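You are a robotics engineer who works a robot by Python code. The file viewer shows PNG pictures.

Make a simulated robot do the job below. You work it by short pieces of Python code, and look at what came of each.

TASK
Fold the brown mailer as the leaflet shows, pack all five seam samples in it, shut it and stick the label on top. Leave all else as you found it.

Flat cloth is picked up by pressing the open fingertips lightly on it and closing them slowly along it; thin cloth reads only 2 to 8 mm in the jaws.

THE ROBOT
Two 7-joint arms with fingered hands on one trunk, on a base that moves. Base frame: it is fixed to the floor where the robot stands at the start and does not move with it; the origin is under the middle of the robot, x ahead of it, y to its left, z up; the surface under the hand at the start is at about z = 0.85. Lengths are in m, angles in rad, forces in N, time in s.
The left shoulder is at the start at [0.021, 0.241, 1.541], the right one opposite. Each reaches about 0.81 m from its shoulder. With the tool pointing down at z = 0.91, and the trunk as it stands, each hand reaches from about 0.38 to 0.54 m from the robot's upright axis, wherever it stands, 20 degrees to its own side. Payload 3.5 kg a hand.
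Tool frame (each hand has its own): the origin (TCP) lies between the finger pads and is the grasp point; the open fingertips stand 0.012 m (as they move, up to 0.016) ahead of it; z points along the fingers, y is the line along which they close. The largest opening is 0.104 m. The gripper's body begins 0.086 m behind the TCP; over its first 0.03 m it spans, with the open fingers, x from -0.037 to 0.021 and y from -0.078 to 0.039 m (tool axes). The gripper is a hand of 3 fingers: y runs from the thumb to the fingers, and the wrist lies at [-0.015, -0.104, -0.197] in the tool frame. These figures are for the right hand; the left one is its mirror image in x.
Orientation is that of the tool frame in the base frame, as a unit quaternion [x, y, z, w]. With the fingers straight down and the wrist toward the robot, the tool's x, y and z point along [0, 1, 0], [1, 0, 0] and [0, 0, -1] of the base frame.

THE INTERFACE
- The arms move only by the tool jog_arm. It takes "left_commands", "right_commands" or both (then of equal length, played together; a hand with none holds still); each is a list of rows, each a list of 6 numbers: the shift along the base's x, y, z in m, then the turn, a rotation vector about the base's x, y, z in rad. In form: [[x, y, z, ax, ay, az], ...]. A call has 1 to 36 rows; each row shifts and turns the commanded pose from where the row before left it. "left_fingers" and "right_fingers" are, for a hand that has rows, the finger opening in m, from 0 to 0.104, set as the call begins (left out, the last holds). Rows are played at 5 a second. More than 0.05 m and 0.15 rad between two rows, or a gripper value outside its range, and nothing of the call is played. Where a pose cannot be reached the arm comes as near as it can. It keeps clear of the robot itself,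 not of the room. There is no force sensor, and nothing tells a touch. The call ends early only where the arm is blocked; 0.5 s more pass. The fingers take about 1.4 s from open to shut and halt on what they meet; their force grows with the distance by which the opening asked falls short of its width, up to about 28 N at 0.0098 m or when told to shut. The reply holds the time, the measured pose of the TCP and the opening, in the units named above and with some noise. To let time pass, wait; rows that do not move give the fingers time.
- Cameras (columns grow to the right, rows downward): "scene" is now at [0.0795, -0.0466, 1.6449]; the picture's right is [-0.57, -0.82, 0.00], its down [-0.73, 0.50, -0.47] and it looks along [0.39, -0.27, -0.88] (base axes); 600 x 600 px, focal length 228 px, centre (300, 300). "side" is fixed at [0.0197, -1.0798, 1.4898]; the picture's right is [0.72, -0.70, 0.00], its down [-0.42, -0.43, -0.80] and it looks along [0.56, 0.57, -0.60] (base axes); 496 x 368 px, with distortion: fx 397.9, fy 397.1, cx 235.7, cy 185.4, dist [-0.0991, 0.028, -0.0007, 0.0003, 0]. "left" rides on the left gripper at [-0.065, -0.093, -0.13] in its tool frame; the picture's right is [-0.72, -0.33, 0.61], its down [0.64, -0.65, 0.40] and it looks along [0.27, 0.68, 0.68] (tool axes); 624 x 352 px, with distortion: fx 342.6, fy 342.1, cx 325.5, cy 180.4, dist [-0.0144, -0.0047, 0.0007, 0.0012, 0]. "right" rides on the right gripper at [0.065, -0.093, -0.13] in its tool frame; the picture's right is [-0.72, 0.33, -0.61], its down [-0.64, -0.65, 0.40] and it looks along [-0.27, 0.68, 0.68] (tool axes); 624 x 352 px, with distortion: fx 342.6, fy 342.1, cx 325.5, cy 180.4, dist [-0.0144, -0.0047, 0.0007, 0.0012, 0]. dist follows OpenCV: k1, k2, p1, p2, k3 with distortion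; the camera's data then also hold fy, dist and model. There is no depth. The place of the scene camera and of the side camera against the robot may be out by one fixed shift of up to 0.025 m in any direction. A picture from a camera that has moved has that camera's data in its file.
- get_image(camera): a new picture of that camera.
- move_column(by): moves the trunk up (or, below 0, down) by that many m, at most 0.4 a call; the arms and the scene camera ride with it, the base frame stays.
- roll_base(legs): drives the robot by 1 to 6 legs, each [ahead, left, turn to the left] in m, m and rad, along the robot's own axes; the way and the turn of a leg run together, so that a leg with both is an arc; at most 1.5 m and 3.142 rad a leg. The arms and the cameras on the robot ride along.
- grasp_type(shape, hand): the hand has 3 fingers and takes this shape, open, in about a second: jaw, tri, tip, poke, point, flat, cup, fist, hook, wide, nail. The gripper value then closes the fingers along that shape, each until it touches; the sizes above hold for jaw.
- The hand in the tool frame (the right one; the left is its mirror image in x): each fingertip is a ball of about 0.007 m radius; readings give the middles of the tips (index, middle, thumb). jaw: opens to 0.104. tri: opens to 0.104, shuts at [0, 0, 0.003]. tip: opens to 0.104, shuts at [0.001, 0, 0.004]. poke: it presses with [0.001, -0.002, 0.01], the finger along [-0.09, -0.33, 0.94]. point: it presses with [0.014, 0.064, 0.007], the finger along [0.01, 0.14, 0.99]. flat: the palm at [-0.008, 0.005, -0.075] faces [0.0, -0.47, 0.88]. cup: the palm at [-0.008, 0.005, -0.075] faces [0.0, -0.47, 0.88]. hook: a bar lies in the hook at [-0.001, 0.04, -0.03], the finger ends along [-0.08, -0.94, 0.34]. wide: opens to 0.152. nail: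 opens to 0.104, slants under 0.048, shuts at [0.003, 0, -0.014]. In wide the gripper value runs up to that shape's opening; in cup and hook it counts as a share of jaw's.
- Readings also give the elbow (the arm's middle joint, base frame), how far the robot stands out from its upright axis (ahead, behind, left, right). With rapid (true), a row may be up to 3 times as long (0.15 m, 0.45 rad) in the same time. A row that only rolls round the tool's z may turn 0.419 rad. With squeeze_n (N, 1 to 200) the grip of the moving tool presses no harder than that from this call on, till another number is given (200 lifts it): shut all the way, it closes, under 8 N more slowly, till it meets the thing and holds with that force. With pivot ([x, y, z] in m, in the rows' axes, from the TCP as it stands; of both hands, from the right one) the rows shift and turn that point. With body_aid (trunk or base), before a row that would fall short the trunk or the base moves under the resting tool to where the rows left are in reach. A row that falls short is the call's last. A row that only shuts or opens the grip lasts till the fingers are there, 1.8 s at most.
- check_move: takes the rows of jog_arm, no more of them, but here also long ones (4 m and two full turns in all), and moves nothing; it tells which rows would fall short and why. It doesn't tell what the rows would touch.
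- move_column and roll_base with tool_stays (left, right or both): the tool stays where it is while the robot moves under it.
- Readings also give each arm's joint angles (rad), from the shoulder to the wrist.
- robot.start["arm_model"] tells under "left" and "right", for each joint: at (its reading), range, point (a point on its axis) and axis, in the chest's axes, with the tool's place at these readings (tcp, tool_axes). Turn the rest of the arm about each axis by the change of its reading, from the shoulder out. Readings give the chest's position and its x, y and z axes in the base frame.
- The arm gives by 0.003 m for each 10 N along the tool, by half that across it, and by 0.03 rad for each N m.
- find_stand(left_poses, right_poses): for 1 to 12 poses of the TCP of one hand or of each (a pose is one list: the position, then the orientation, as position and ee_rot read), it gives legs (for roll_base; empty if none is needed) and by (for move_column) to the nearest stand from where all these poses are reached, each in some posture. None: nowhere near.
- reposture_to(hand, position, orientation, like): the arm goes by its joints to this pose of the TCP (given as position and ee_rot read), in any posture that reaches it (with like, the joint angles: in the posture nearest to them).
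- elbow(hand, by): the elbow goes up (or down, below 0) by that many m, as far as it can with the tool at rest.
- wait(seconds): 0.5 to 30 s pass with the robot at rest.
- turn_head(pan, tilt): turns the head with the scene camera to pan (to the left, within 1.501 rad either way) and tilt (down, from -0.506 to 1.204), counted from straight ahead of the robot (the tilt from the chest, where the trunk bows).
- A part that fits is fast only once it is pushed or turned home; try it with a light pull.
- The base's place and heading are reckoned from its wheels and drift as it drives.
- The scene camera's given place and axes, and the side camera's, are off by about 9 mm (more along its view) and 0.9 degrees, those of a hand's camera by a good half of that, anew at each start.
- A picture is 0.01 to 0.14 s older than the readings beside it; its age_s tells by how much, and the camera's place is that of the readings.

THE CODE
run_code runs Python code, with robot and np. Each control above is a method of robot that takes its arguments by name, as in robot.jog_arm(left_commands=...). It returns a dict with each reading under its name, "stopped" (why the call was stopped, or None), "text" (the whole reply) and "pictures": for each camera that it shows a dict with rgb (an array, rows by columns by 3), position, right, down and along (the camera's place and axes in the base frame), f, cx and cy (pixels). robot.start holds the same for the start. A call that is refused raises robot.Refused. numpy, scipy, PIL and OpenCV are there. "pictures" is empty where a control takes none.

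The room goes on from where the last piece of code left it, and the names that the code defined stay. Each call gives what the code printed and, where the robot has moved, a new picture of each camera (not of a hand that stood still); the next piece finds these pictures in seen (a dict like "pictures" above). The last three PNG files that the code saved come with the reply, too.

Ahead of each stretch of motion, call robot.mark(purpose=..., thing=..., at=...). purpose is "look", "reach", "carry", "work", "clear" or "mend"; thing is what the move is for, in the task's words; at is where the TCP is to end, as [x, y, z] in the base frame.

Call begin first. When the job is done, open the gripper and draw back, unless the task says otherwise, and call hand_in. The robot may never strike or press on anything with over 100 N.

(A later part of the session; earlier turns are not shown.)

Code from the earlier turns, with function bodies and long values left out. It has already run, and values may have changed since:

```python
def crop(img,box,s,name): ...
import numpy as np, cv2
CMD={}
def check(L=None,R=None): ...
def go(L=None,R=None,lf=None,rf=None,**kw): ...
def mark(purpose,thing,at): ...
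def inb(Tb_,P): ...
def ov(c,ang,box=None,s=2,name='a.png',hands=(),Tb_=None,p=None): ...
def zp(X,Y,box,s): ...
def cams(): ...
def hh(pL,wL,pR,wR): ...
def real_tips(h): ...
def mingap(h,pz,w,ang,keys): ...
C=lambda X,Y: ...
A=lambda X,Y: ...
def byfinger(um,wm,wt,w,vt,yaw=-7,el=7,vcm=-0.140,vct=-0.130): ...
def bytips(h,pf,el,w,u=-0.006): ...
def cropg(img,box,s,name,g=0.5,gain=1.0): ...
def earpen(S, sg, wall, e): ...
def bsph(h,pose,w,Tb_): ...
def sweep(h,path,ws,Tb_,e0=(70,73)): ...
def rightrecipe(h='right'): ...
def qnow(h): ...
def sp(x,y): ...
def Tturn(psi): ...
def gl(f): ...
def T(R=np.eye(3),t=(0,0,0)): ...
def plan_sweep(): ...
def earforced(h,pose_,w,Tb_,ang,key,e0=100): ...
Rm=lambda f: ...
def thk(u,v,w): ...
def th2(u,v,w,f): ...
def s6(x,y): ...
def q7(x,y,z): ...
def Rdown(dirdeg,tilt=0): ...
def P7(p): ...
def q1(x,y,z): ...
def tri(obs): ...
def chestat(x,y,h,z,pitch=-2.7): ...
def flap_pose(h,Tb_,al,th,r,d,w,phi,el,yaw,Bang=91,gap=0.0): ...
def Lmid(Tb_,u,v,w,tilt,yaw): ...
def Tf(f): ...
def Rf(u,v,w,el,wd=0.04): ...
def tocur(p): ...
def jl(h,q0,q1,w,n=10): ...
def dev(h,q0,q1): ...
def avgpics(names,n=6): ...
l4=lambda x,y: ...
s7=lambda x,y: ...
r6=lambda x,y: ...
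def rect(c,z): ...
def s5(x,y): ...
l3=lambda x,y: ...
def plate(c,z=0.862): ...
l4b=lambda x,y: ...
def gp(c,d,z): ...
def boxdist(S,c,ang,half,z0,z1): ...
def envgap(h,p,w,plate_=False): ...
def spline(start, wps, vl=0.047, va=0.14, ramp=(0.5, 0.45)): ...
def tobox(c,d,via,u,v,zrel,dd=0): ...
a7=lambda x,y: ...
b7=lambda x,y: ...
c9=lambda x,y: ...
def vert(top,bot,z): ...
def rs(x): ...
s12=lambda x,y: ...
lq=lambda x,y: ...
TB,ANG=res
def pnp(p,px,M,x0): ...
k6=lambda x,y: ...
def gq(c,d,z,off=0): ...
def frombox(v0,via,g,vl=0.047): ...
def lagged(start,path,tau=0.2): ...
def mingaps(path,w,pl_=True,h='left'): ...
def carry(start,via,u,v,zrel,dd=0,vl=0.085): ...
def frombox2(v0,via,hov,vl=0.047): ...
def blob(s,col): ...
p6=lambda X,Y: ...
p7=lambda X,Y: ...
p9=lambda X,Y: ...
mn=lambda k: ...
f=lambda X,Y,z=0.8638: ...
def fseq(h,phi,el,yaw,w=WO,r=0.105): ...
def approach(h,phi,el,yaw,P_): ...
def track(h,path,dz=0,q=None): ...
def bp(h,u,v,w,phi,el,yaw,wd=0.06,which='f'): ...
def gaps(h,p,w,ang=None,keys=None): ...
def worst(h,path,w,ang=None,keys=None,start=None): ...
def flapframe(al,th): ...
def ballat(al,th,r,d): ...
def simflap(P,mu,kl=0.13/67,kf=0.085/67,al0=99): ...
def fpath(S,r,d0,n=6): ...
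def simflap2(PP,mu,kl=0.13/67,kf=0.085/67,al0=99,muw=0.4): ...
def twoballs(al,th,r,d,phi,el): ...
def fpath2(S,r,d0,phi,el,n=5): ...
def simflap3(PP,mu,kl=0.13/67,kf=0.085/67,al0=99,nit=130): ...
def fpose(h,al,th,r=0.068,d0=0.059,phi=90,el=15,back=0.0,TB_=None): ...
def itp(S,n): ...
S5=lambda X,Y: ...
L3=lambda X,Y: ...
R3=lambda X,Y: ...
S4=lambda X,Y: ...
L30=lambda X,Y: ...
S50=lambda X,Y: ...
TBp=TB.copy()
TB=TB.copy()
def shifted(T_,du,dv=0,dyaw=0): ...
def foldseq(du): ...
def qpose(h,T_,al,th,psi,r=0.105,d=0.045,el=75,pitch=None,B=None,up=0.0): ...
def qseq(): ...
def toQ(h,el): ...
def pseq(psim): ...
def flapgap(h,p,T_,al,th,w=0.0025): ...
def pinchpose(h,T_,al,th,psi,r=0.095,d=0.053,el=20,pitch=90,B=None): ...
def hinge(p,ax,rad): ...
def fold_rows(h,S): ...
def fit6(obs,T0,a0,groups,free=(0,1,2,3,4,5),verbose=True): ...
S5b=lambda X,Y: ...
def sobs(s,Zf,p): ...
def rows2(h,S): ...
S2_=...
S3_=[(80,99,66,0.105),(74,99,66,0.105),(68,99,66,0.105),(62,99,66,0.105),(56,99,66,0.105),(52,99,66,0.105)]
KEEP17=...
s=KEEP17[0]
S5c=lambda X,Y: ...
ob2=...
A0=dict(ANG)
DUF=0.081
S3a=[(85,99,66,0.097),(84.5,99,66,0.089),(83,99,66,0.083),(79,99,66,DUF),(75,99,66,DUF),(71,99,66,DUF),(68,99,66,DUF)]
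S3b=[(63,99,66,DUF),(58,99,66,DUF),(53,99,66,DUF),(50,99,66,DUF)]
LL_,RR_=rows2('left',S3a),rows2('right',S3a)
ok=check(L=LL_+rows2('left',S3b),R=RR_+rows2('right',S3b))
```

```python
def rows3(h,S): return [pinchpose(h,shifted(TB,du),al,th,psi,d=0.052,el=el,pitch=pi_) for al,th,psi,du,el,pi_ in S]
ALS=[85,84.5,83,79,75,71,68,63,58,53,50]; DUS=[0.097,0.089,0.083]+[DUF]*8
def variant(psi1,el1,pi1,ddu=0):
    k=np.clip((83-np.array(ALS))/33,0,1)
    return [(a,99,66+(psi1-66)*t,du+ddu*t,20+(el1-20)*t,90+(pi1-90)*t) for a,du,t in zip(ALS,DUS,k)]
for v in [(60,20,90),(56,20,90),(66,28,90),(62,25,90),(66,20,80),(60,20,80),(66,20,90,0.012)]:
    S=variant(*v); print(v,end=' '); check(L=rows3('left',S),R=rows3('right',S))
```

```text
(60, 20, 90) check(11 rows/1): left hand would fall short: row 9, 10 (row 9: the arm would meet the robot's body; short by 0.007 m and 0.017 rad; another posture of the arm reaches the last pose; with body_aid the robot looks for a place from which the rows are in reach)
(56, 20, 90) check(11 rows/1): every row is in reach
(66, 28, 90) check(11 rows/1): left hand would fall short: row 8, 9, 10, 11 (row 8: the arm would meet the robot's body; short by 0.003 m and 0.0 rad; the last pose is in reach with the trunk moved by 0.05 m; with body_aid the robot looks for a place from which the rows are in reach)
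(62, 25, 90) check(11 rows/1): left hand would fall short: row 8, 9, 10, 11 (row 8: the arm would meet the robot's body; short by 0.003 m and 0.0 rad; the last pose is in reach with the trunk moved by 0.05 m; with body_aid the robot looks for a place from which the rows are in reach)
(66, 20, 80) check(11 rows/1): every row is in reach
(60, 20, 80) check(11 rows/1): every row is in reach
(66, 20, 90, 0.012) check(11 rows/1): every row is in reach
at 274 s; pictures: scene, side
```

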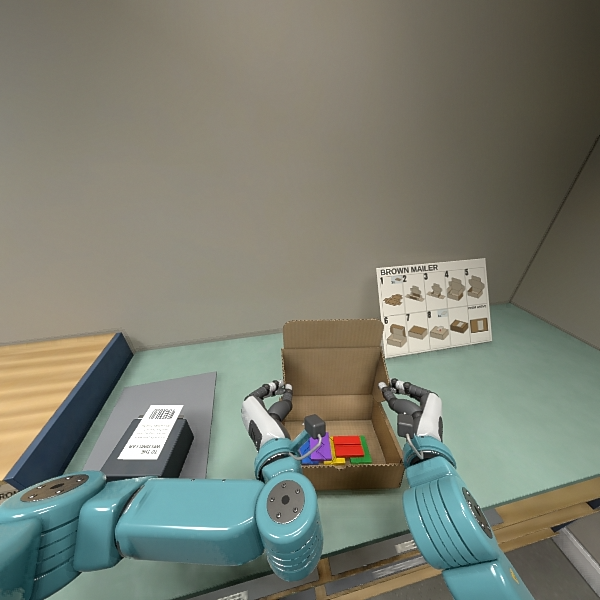

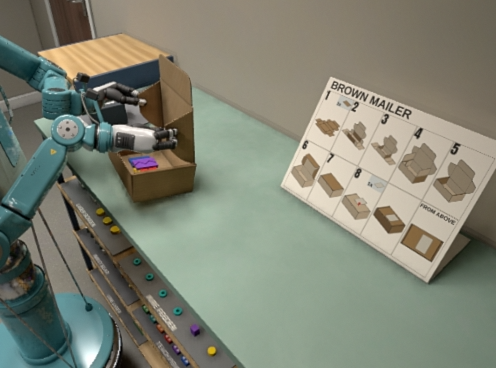

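```python
S=variant(63,20,80); print(check(L=rows3('left',S),R=rows3('right',S)))
for (al,th,psi,du,el,pi_),p in list(zip(S,rows3('left',S)))[3::2]+[(S[-1],rows3('left',S)[-1])]:
    T_=shifted(TB,du); b=bsph('left',p,0.003,T_)
    print(al,flapgap('left',p,T_,al,97),'cam',b[-13,:3].round(3),'wrist',b[-17,:3].round(3),'minw %.3f'%(b[:,2]-b[:,3]).min())
```

```text
check(11 rows/1): every row is in reach
True
79 {'dL': 1, 'lid': 41, 'tuck': 61, 'F': 90, 'tL': 67} cam [-0.133  0.056  0.274] wrist [-0.212  0.087  0.213] minw 0.146
71 {'dL': 0, 'lid': 40, 'tuck': 60, 'F': 78, 'tL': 57} cam [-0.149  0.058  0.258] wrist [-0.225  0.089  0.193] minw 0.136
63 {'dL': 0, 'lid': 39, 'tuck': 60, 'F': 65, 'tL': 45} cam [-0.163  0.06   0.24 ] wrist [-0.236  0.092  0.172] minw 0.117
53 {'dL': 0, 'lid': 37, 'tuck': 59, 'F': 44, 'tL': 29} cam [-0.178  0.062  0.215] wrist [-0.246  0.096  0.144] minw 0.089
50 {'dL': 0, 'lid': 37, 'tuck': 59, 'F': 38, 'tL': 24} cam [-0.182  0.062  0.207] wrist [-0.249  0.097  0.135] minw 0.080
at 274 s; pictures: scene, side
```

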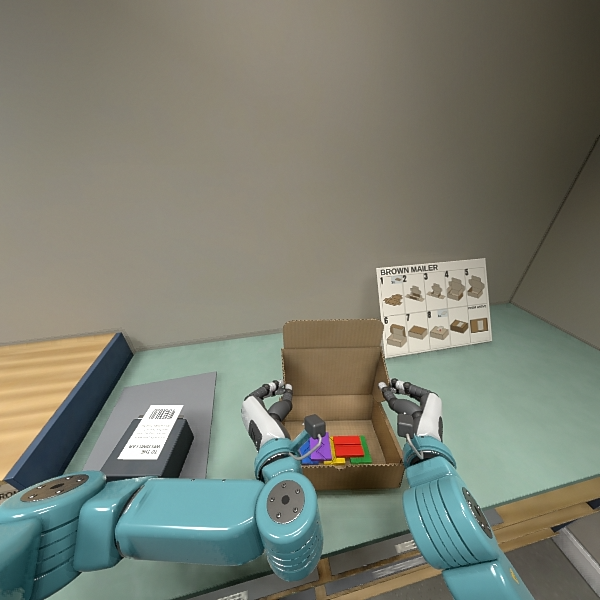

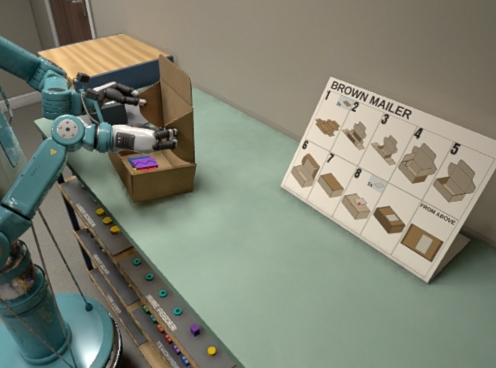

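```python
SV=variant(63,20,80)
LL_,RR_=rows3('left',SV[:7]),rows3('right',SV[:7])
mark('work','lid of the mailer',LL_[-1][0])
print(go(L=LL_,R=RR_))
avgpics(['scene','left','right','side'],3); KEEP18=[dict(x) for x in cams()]
crop(KEEP18[1]['rgb'],(180,100,500,352),4,'l.png'); crop(KEEP18[2]['rgb'],(150,100,470,352),4,'r.png'); crop(KEEP18[3]['rgb'],(80,45,220,225),6,'sd.png')
```

```text
l P [ 0.4778 -0.182   1.0027] err mm [0.1 2.8 0.5] rot [-0.006  0.     0.012] w 0.0000 q [ 0.6   0.29 -1.49  2.04  2.27  1.88 -0.34] 
    tips [[-0.007, 0.0048, 0.0034], [0.0111, 0.0042, 0.0041], [0.0015, -0.0107, 0.0027]]
 r P [ 0.4223 -0.3886  1.0024] err mm [-3.9 -4.4  1.7] rot [ 0.006 -0.006 -0.024] w 0.0000 q [-0.25  0.27 -0.49  2.31 -1.   -0.95  2.39] 
    tips [[0.0079, 0.0036, 0.005], [-0.0106, 0.0028, 0.0011], [0.0001, -0.0105, 0.0035]]
 t 276.0 chest z 1.2677 stopped None {"left joints allow a turn about the tool's z of": [3.84, -1.396], "right joints allow a turn about the tool's z of": [0.873, -5.585]}
True
at 276 s; pictures: scene, right, left, side, l.png, r.png, sd.png
```

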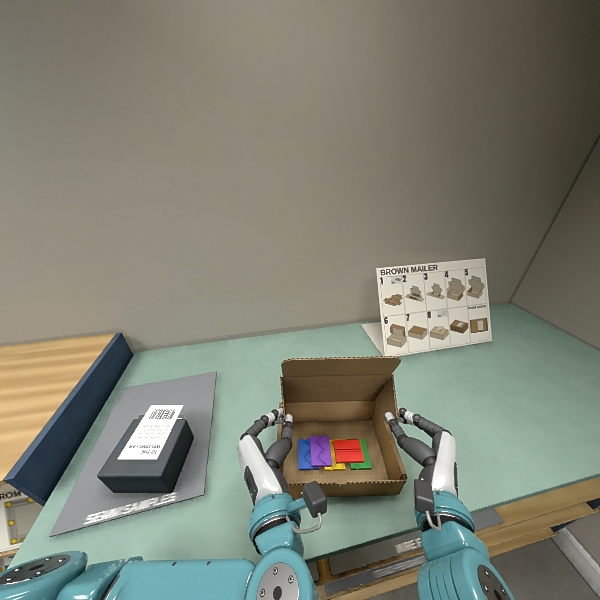

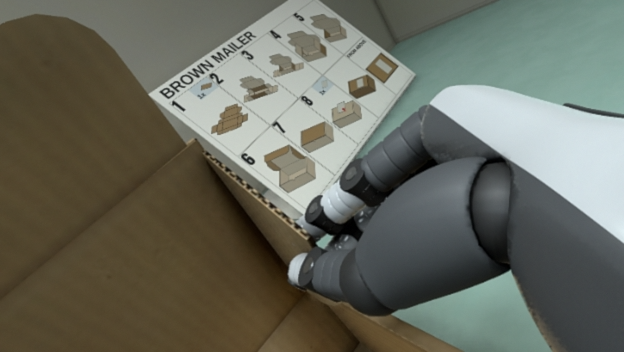

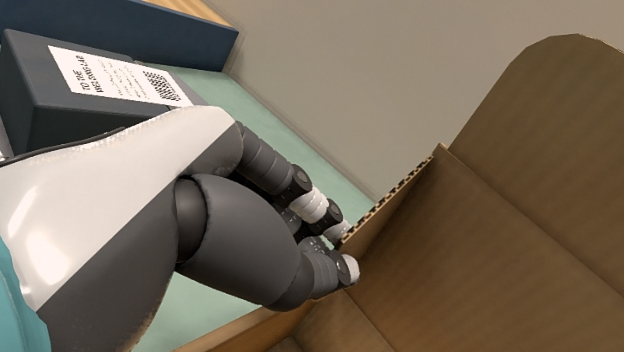

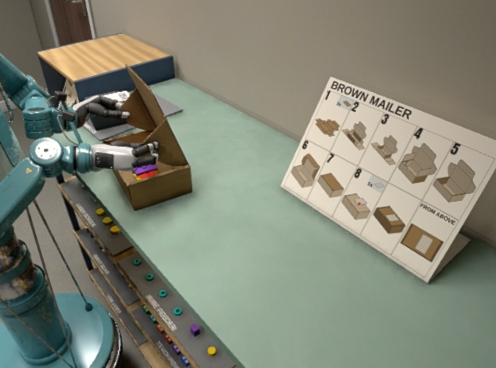

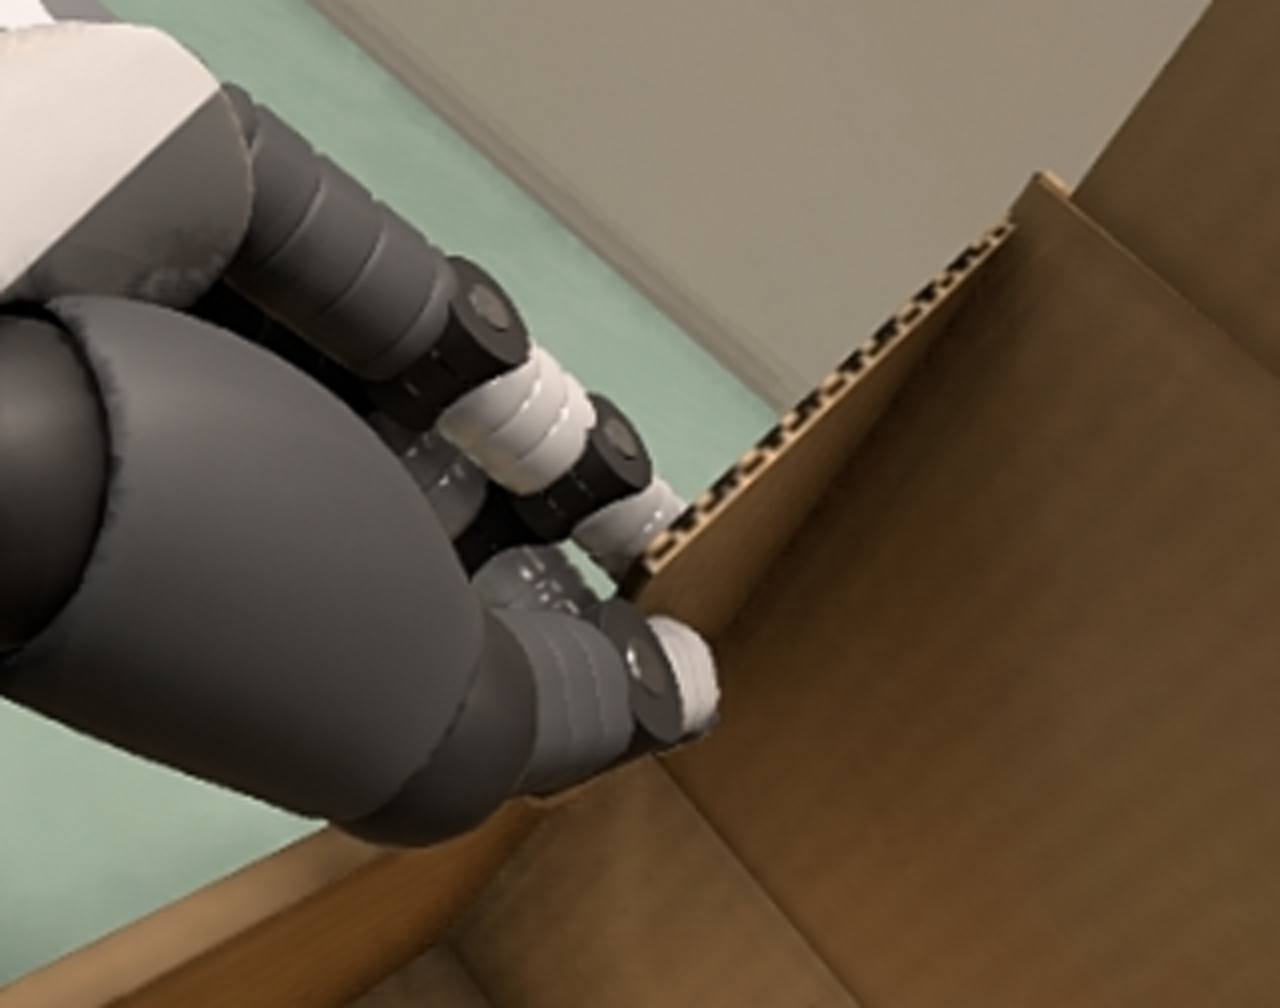

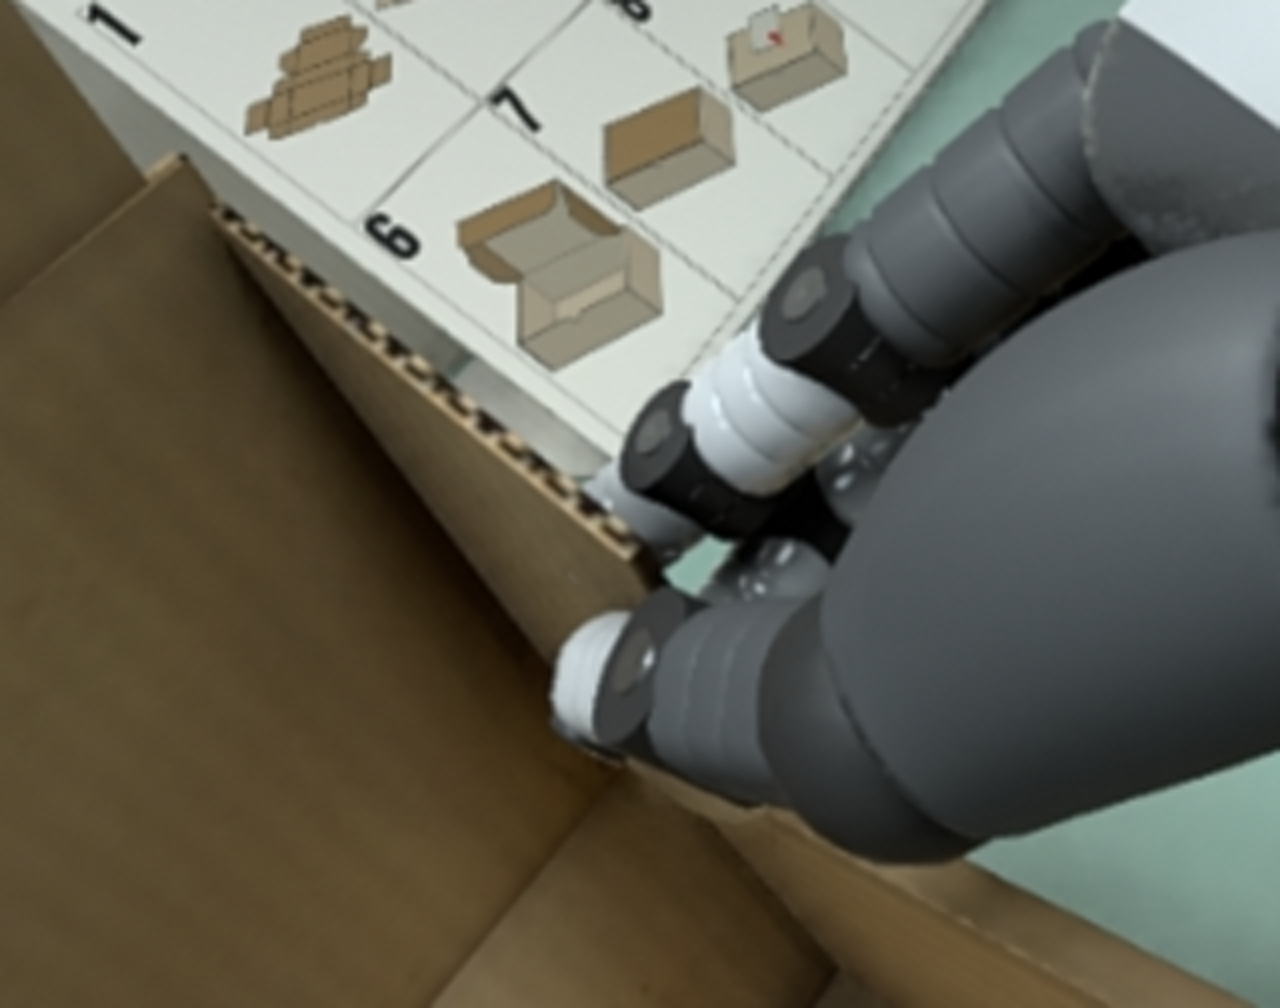

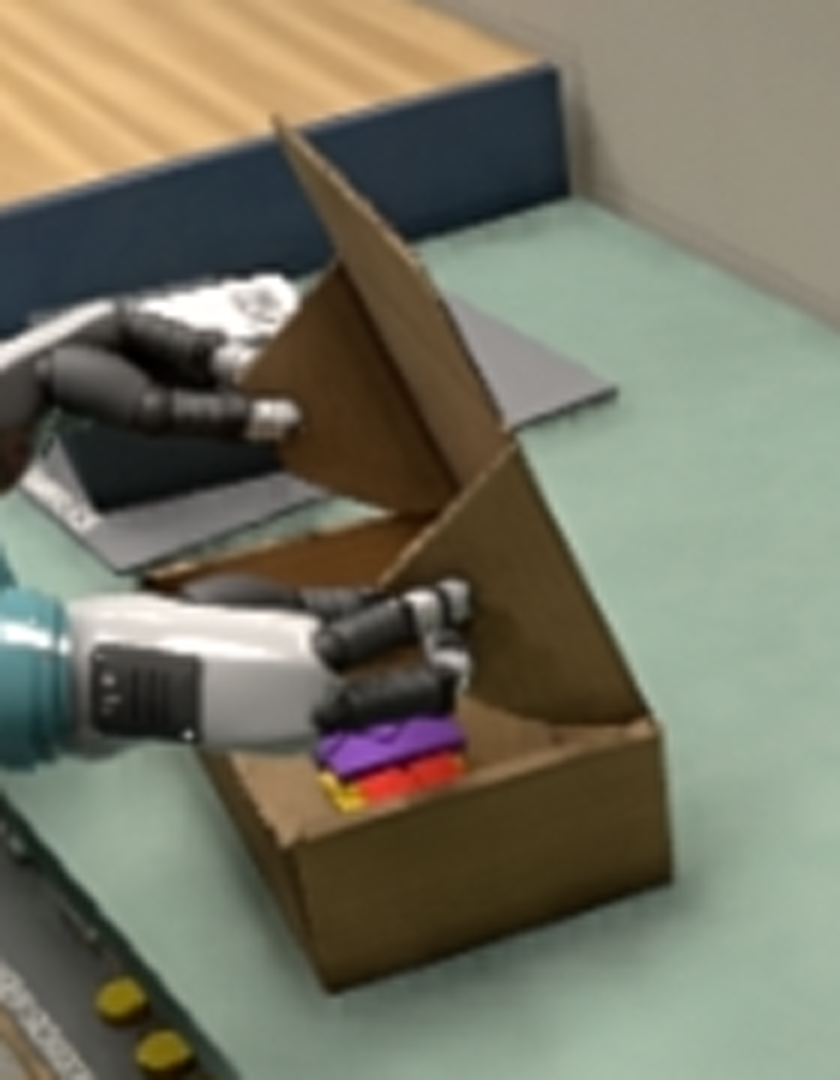

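```python
crop(KEEP18[0]['rgb'],(255,345,425,510),7,'s.png')
T1=shifted(TB,0.081); A1=dict(ANG); A1.update(B=90,lid=21,dL=96,dR=96)
ov('scene',A1,(255,345,425,510),7,'o.png',('left','right'),T1)
```

```text
at 276 s; pictures: s.png, o.png
```

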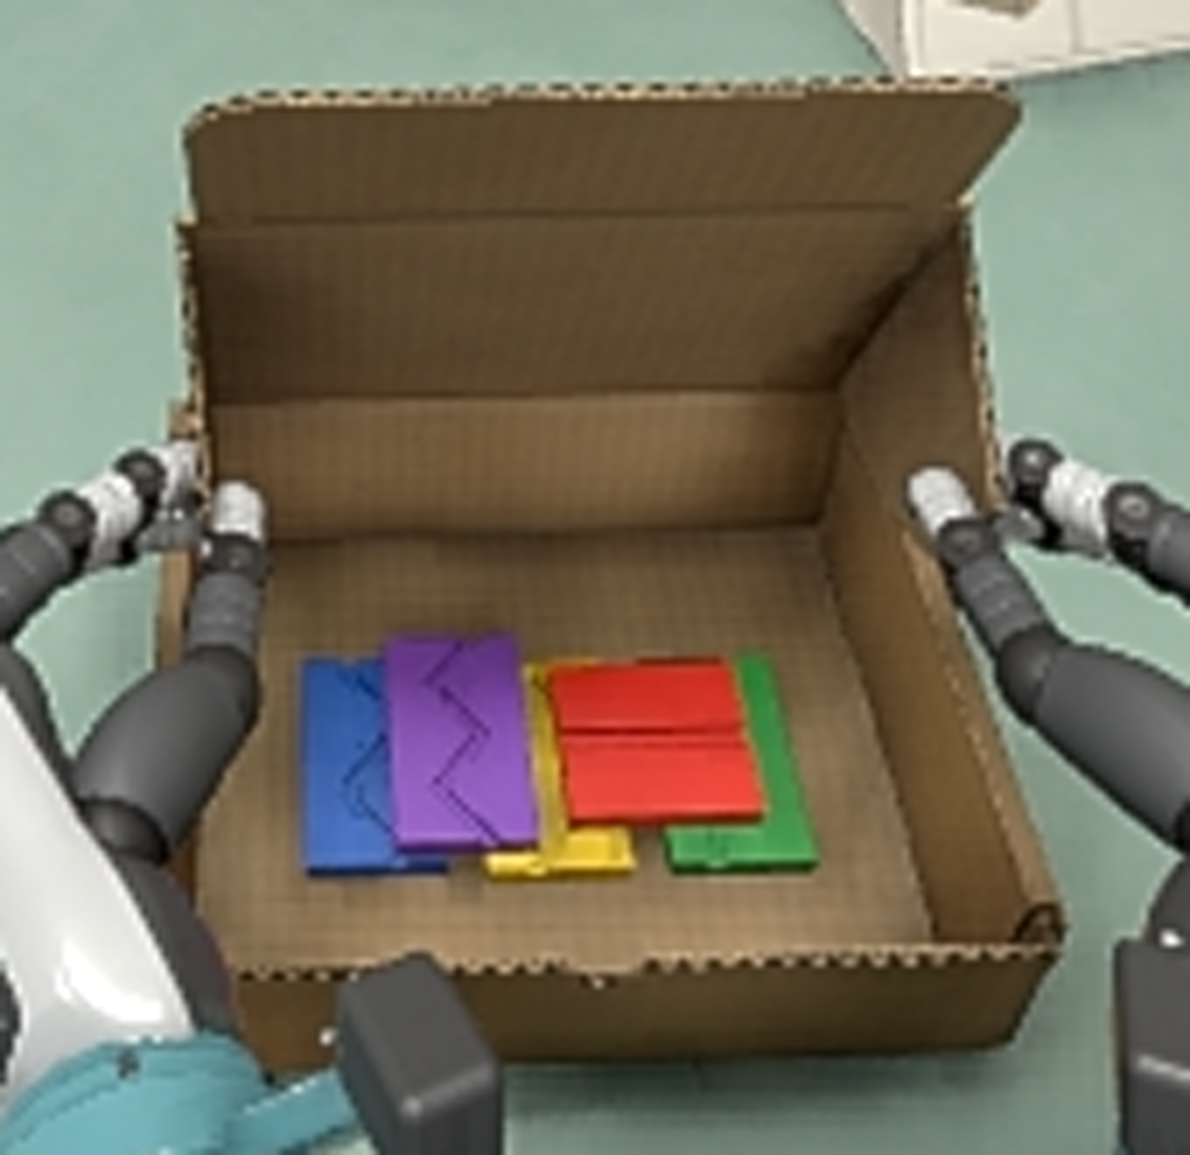

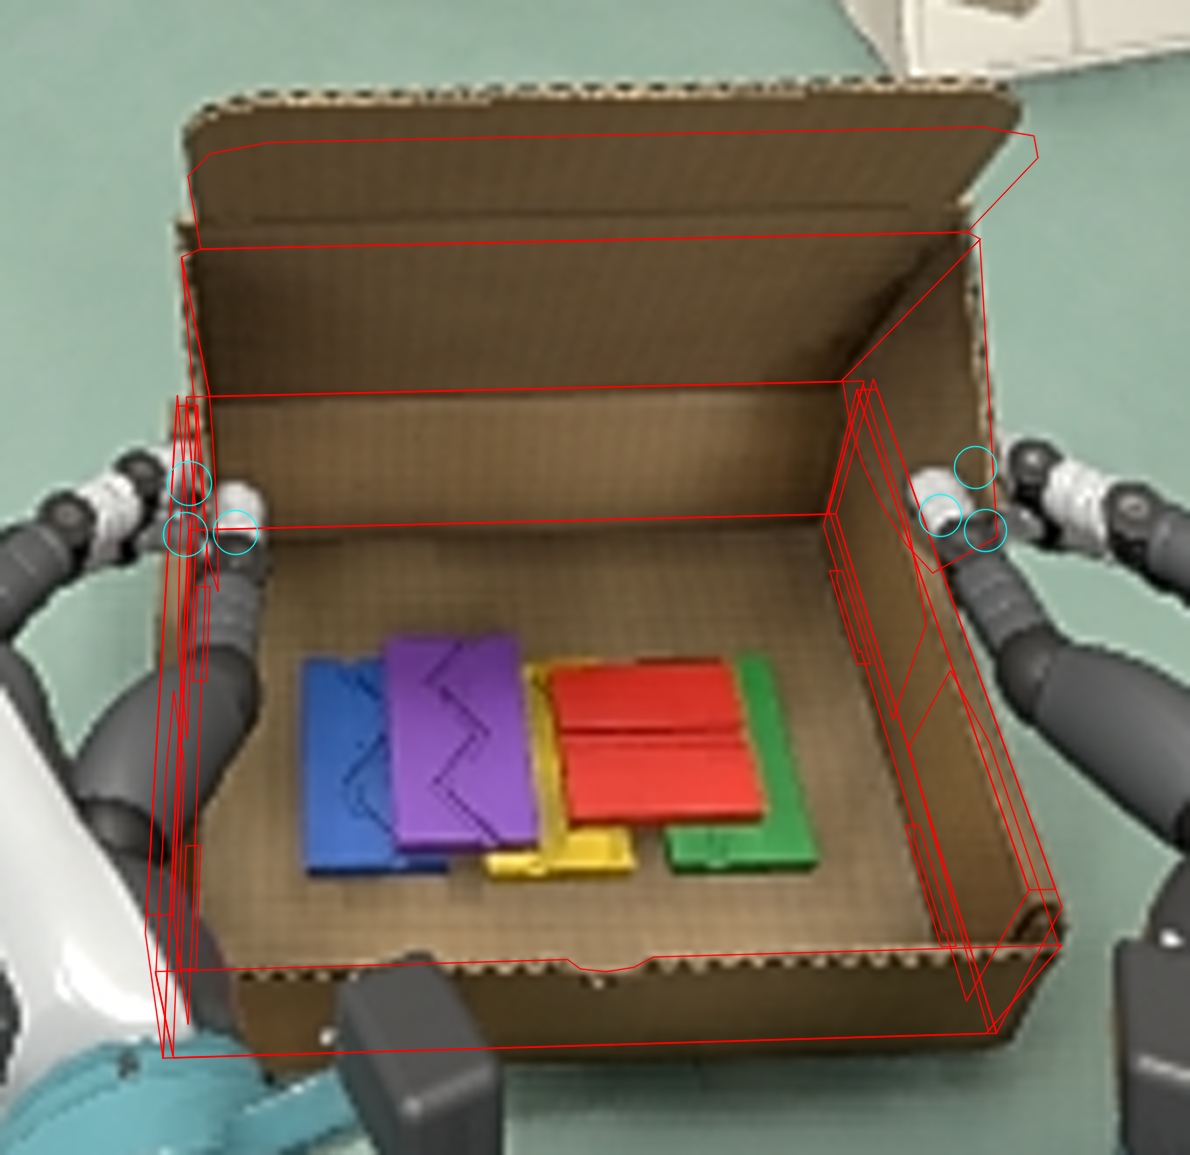

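```python
def var2(ALs,du=0.079,thR=101.5):
    out={}
    for h in('left','right'):
        k=np.clip((83-np.array(ALs,float))/33,0,1)
        out[h]=rows3(h,[(a,99 if h=='left' else thR,66-3*t,du,20,90-10*t) for a,t in zip(ALs,k)])
    return out['left'],out['right']
LL_,RR_=var2([67,64,61,58]); L2,R2=var2([54,50,48])
if check(L=LL_+L2,R=RR_+R2) or check(L=LL_,R=RR_):
    print(go(L=LL_,R=RR_))
    avgpics(['scene','left','right','side'],3); KEEP19=[dict(x) for x in cams()]
    crop(KEEP19[0]['rgb'],(255,355,425,520),7,'s.png'); crop(KEEP19[2]['rgb'],(150,100,470,352),4,'r.png'); crop(KEEP19[3]['rgb'],(80,45,220,225),6,'sd.png')
```

```text
check(7 rows/1): every row is in reach
 l P [ 0.4642 -0.1787  0.9854] err mm [-1.2  2.8 -1.1] rot [ 0.    -0.     0.016] w 0.0000 q [ 0.47  0.3  -1.45  1.99  2.11  1.78 -0.32] 
    tips [[-0.0074, 0.0056, 0.0045], [0.0111, 0.0042, 0.0041], [0.0002, -0.0111, 0.0026]]
 r P [ 0.4129 -0.3826  0.9868] err mm [-1.8 -3.6  1.6] rot [ 0.006  0.002 -0.021] w 0.0000 q [-0.32  0.28 -0.49  2.25 -1.14 -0.86  2.55] 
    tips [[0.0047, 0.0044, 0.0055], [-0.0111, 0.0029, 0.0023], [-0.001, -0.0114, 0.0028]]
 t 277.4 chest z 1.2678 stopped None {"left joints allow a turn about the tool's z of": [3.665, 0.0], "right joints allow a turn about the tool's z of": [1.222, -4.712]}
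True
at 277 s; pictures: scene, right, left, side, s.png, r.png, sd.png
```

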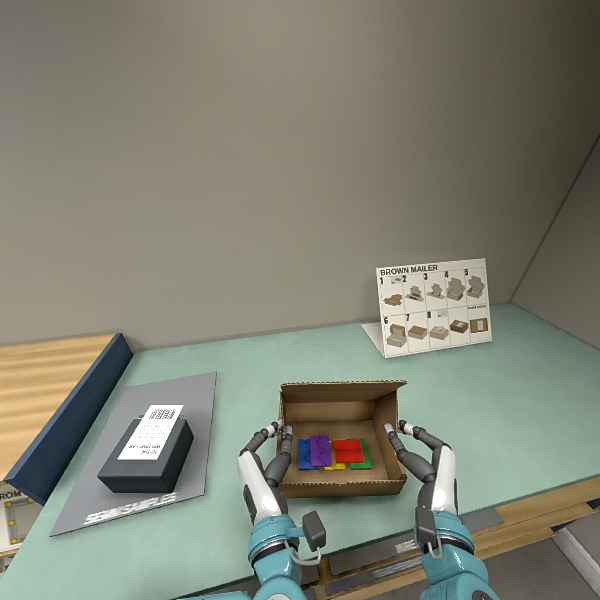

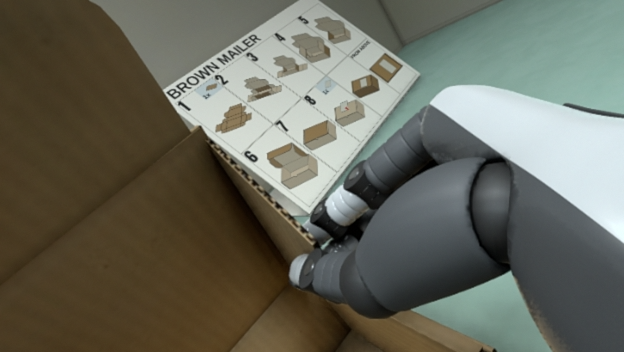

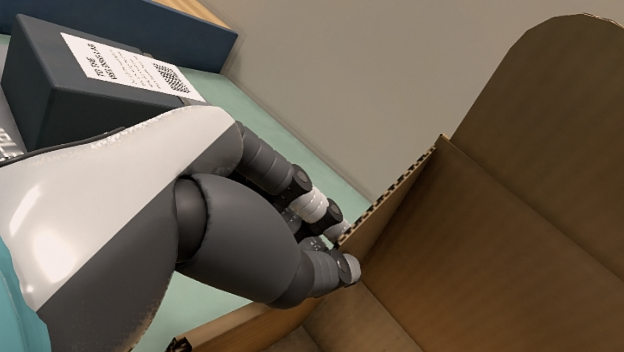

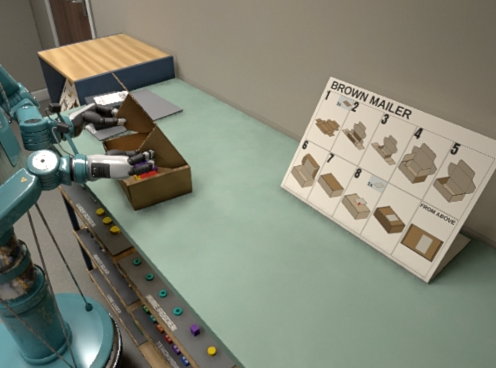

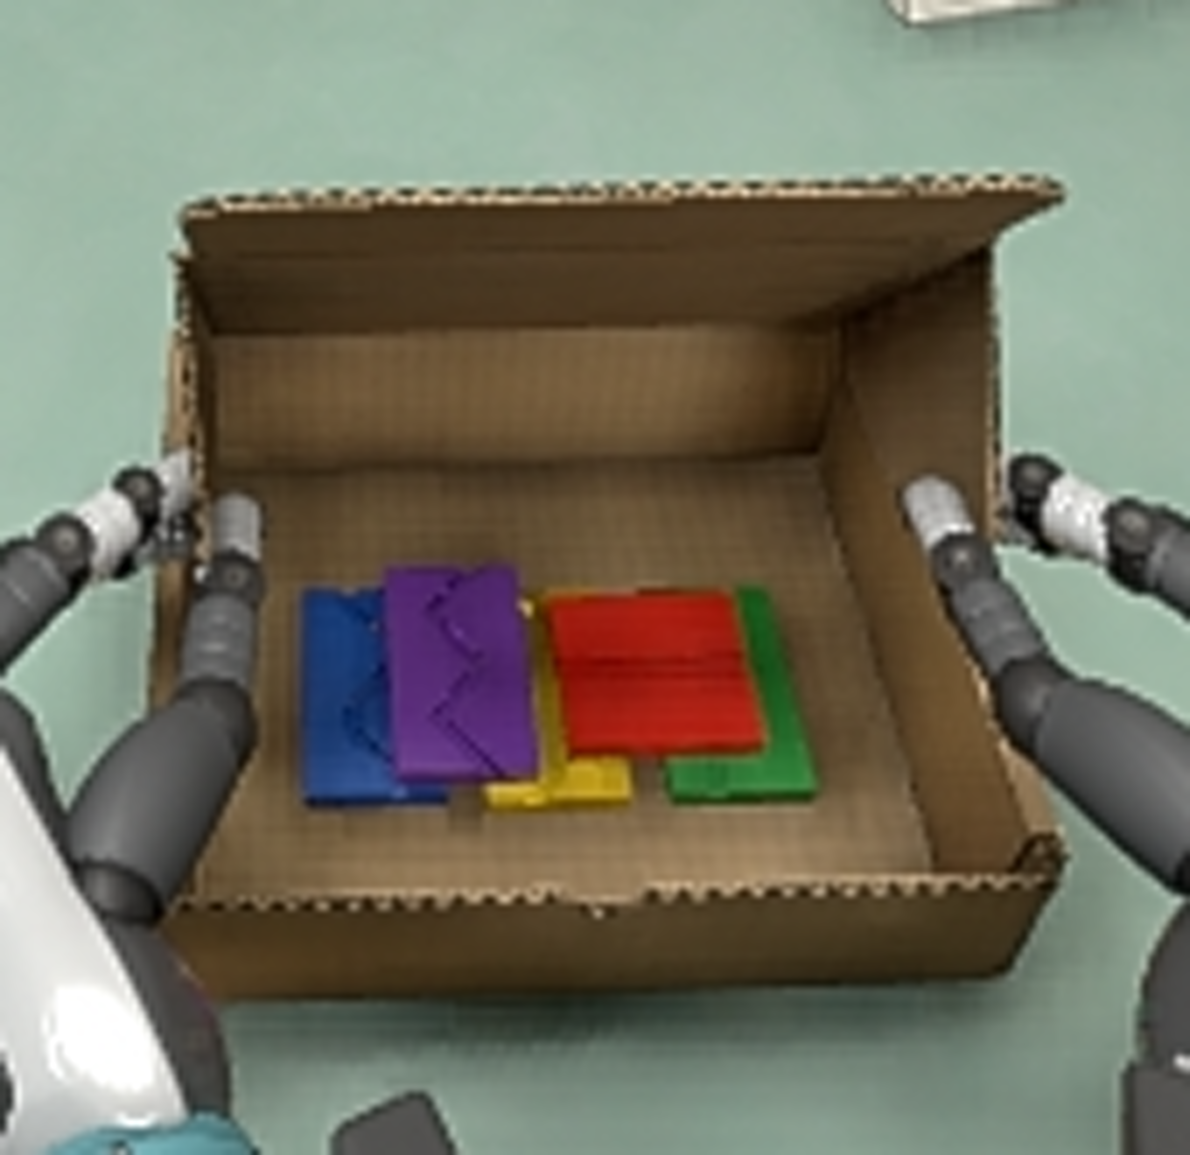

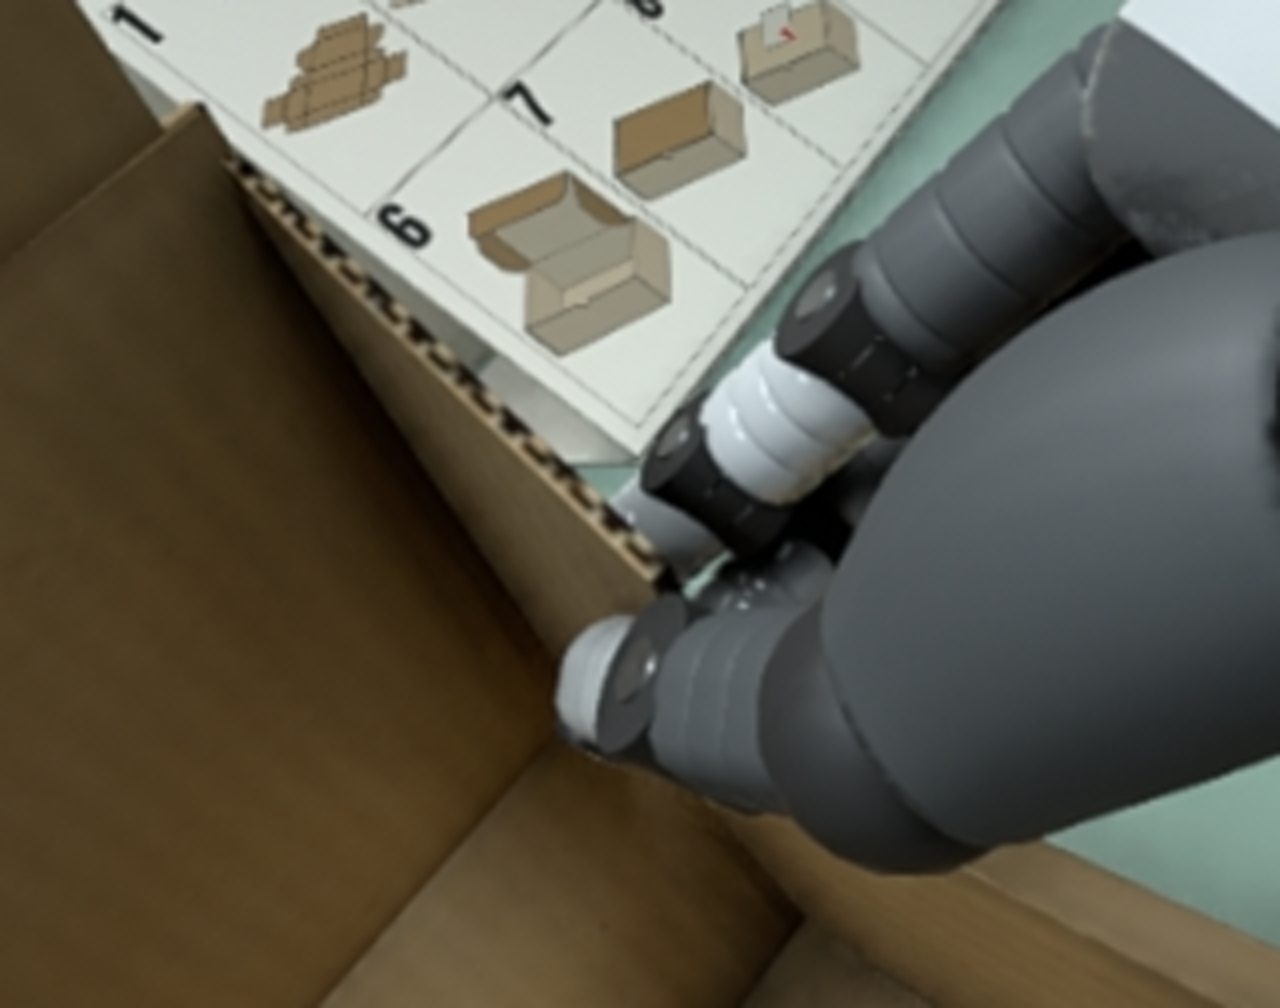

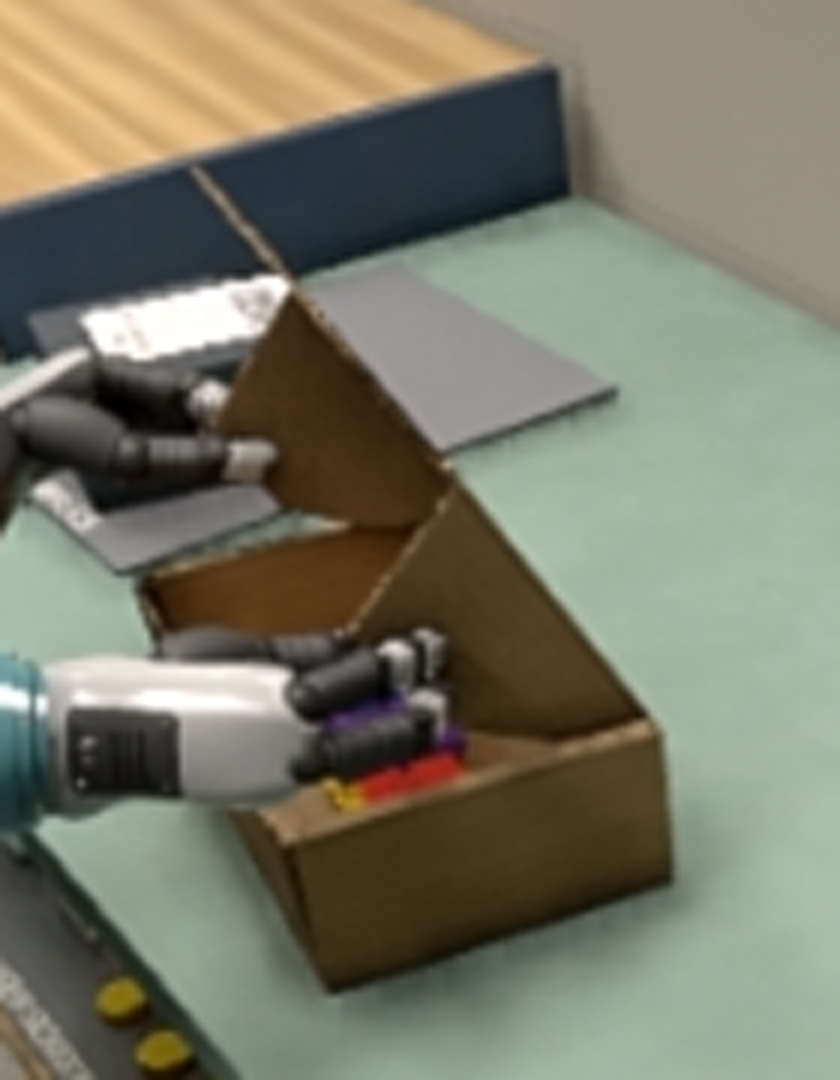

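```python
def var3(ALs,du=0.079):
    out={}
    for h in('left','right'):
        k=(83-np.array(ALs,float))/33
        out[h]=rows3(h,[(a,np.interp(a,[50,58],[96,99]) if h=='left' else np.interp(a,[50,58],[97,101.5]),66-3*t-np.interp(a,[45,58],[2,0]),du,20,90-10*t) for a,t in zip(ALs,k)])
    return out['left'],out['right']
L2,R2=var3([55,52,49,46,44])
print(check(L=L2,R=R2))
for a,p,q in zip([55,52,49,46,44],L2,R2): print(a,flapgap('left',p,shifted(TB,0.075),a+3,95),int(hh(p,0.003,q,0.003)*1000))
```

```text
check(5 rows/1): every row is in reach
True
55 {'dL': 1, 'lid': 40, 'tuck': 65, 'F': 49, 'tL': 32} 81
52 {'dL': 0, 'lid': 40, 'tuck': 65, 'F': 43, 'tL': 27} 87
49 {'dL': 0, 'lid': 40, 'tuck': 65, 'F': 36, 'tL': 22} 92
46 {'dL': 0, 'lid': 39, 'tuck': 65, 'F': 30, 'tL': 17} 96
44 {'dL': -1, 'lid': 39, 'tuck': 65, 'F': 25, 'tL': 13} 98
at 277 s; pictures: scene, side
```

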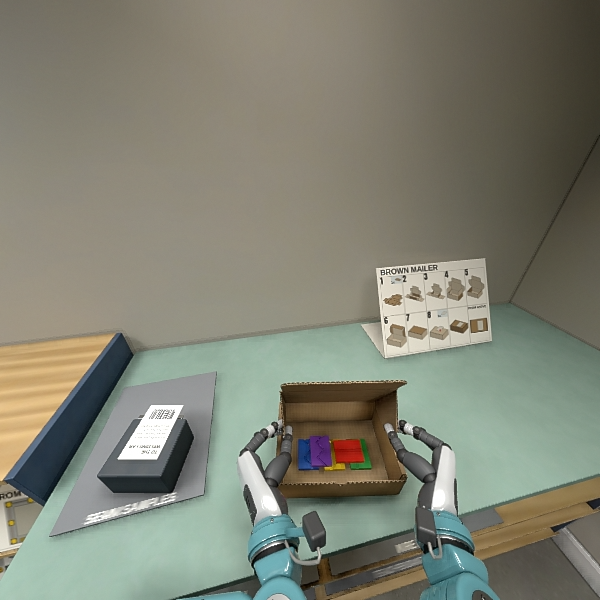

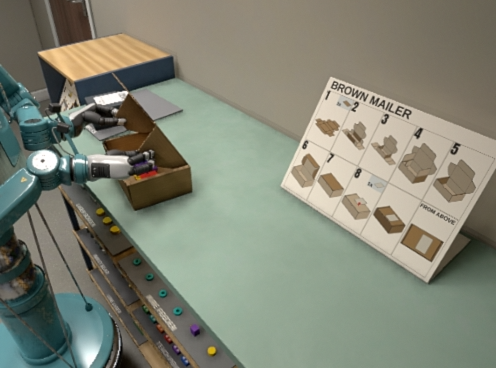

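```python
print(go(L=L2[:4],R=R2[:4]))
avgpics(['scene','left','right','side'],3); KEEP20=[dict(x) for x in cams()]
T1=shifted(TB,0.075); A1=dict(ANG); A1.update(B=90,lid=41,dL=93,dR=93)
ov('scene',A1,(255,365,435,520),7,'o.png',('left','right'),T1); crop(KEEP20[0]['rgb'],(255,365,435,520),7,'s.png'); crop(KEEP20[3]['rgb'],(80,45,220,225),6,'sd.png')
```

```text
l P [ 0.4568 -0.1735  0.9648] err mm [-0.4  3.  -0.6] rot [-0.002 -0.003  0.012] w 0.0000 q [ 0.44  0.34 -1.5   1.93  2.03  1.71 -0.21] 
    tips [[-0.0052, 0.0057, 0.0048], [0.0111, 0.0042, 0.0041], [0.0002, -0.0111, 0.0026]]
 r P [ 0.4021 -0.3849  0.9666] err mm [-2.4 -4.2  2.6] rot [ 0.005 -0.002 -0.026] w 0.0000 q [-0.36  0.33 -0.48  2.16 -1.34 -0.76  2.81] 
    tips [[0.0054, 0.0046, 0.0041], [-0.0111, 0.0029, 0.0023], [-0.0009, -0.0115, 0.0035]]
 t 278.7 chest z 1.2659 stopped None {"left joints allow a turn about the tool's z of": [3.665, -0.349], "right joints allow a turn about the tool's z of": [2.269, -4.538]}
True
at 279 s; pictures: scene, right, left, side, o.png, s.png, sd.png
```

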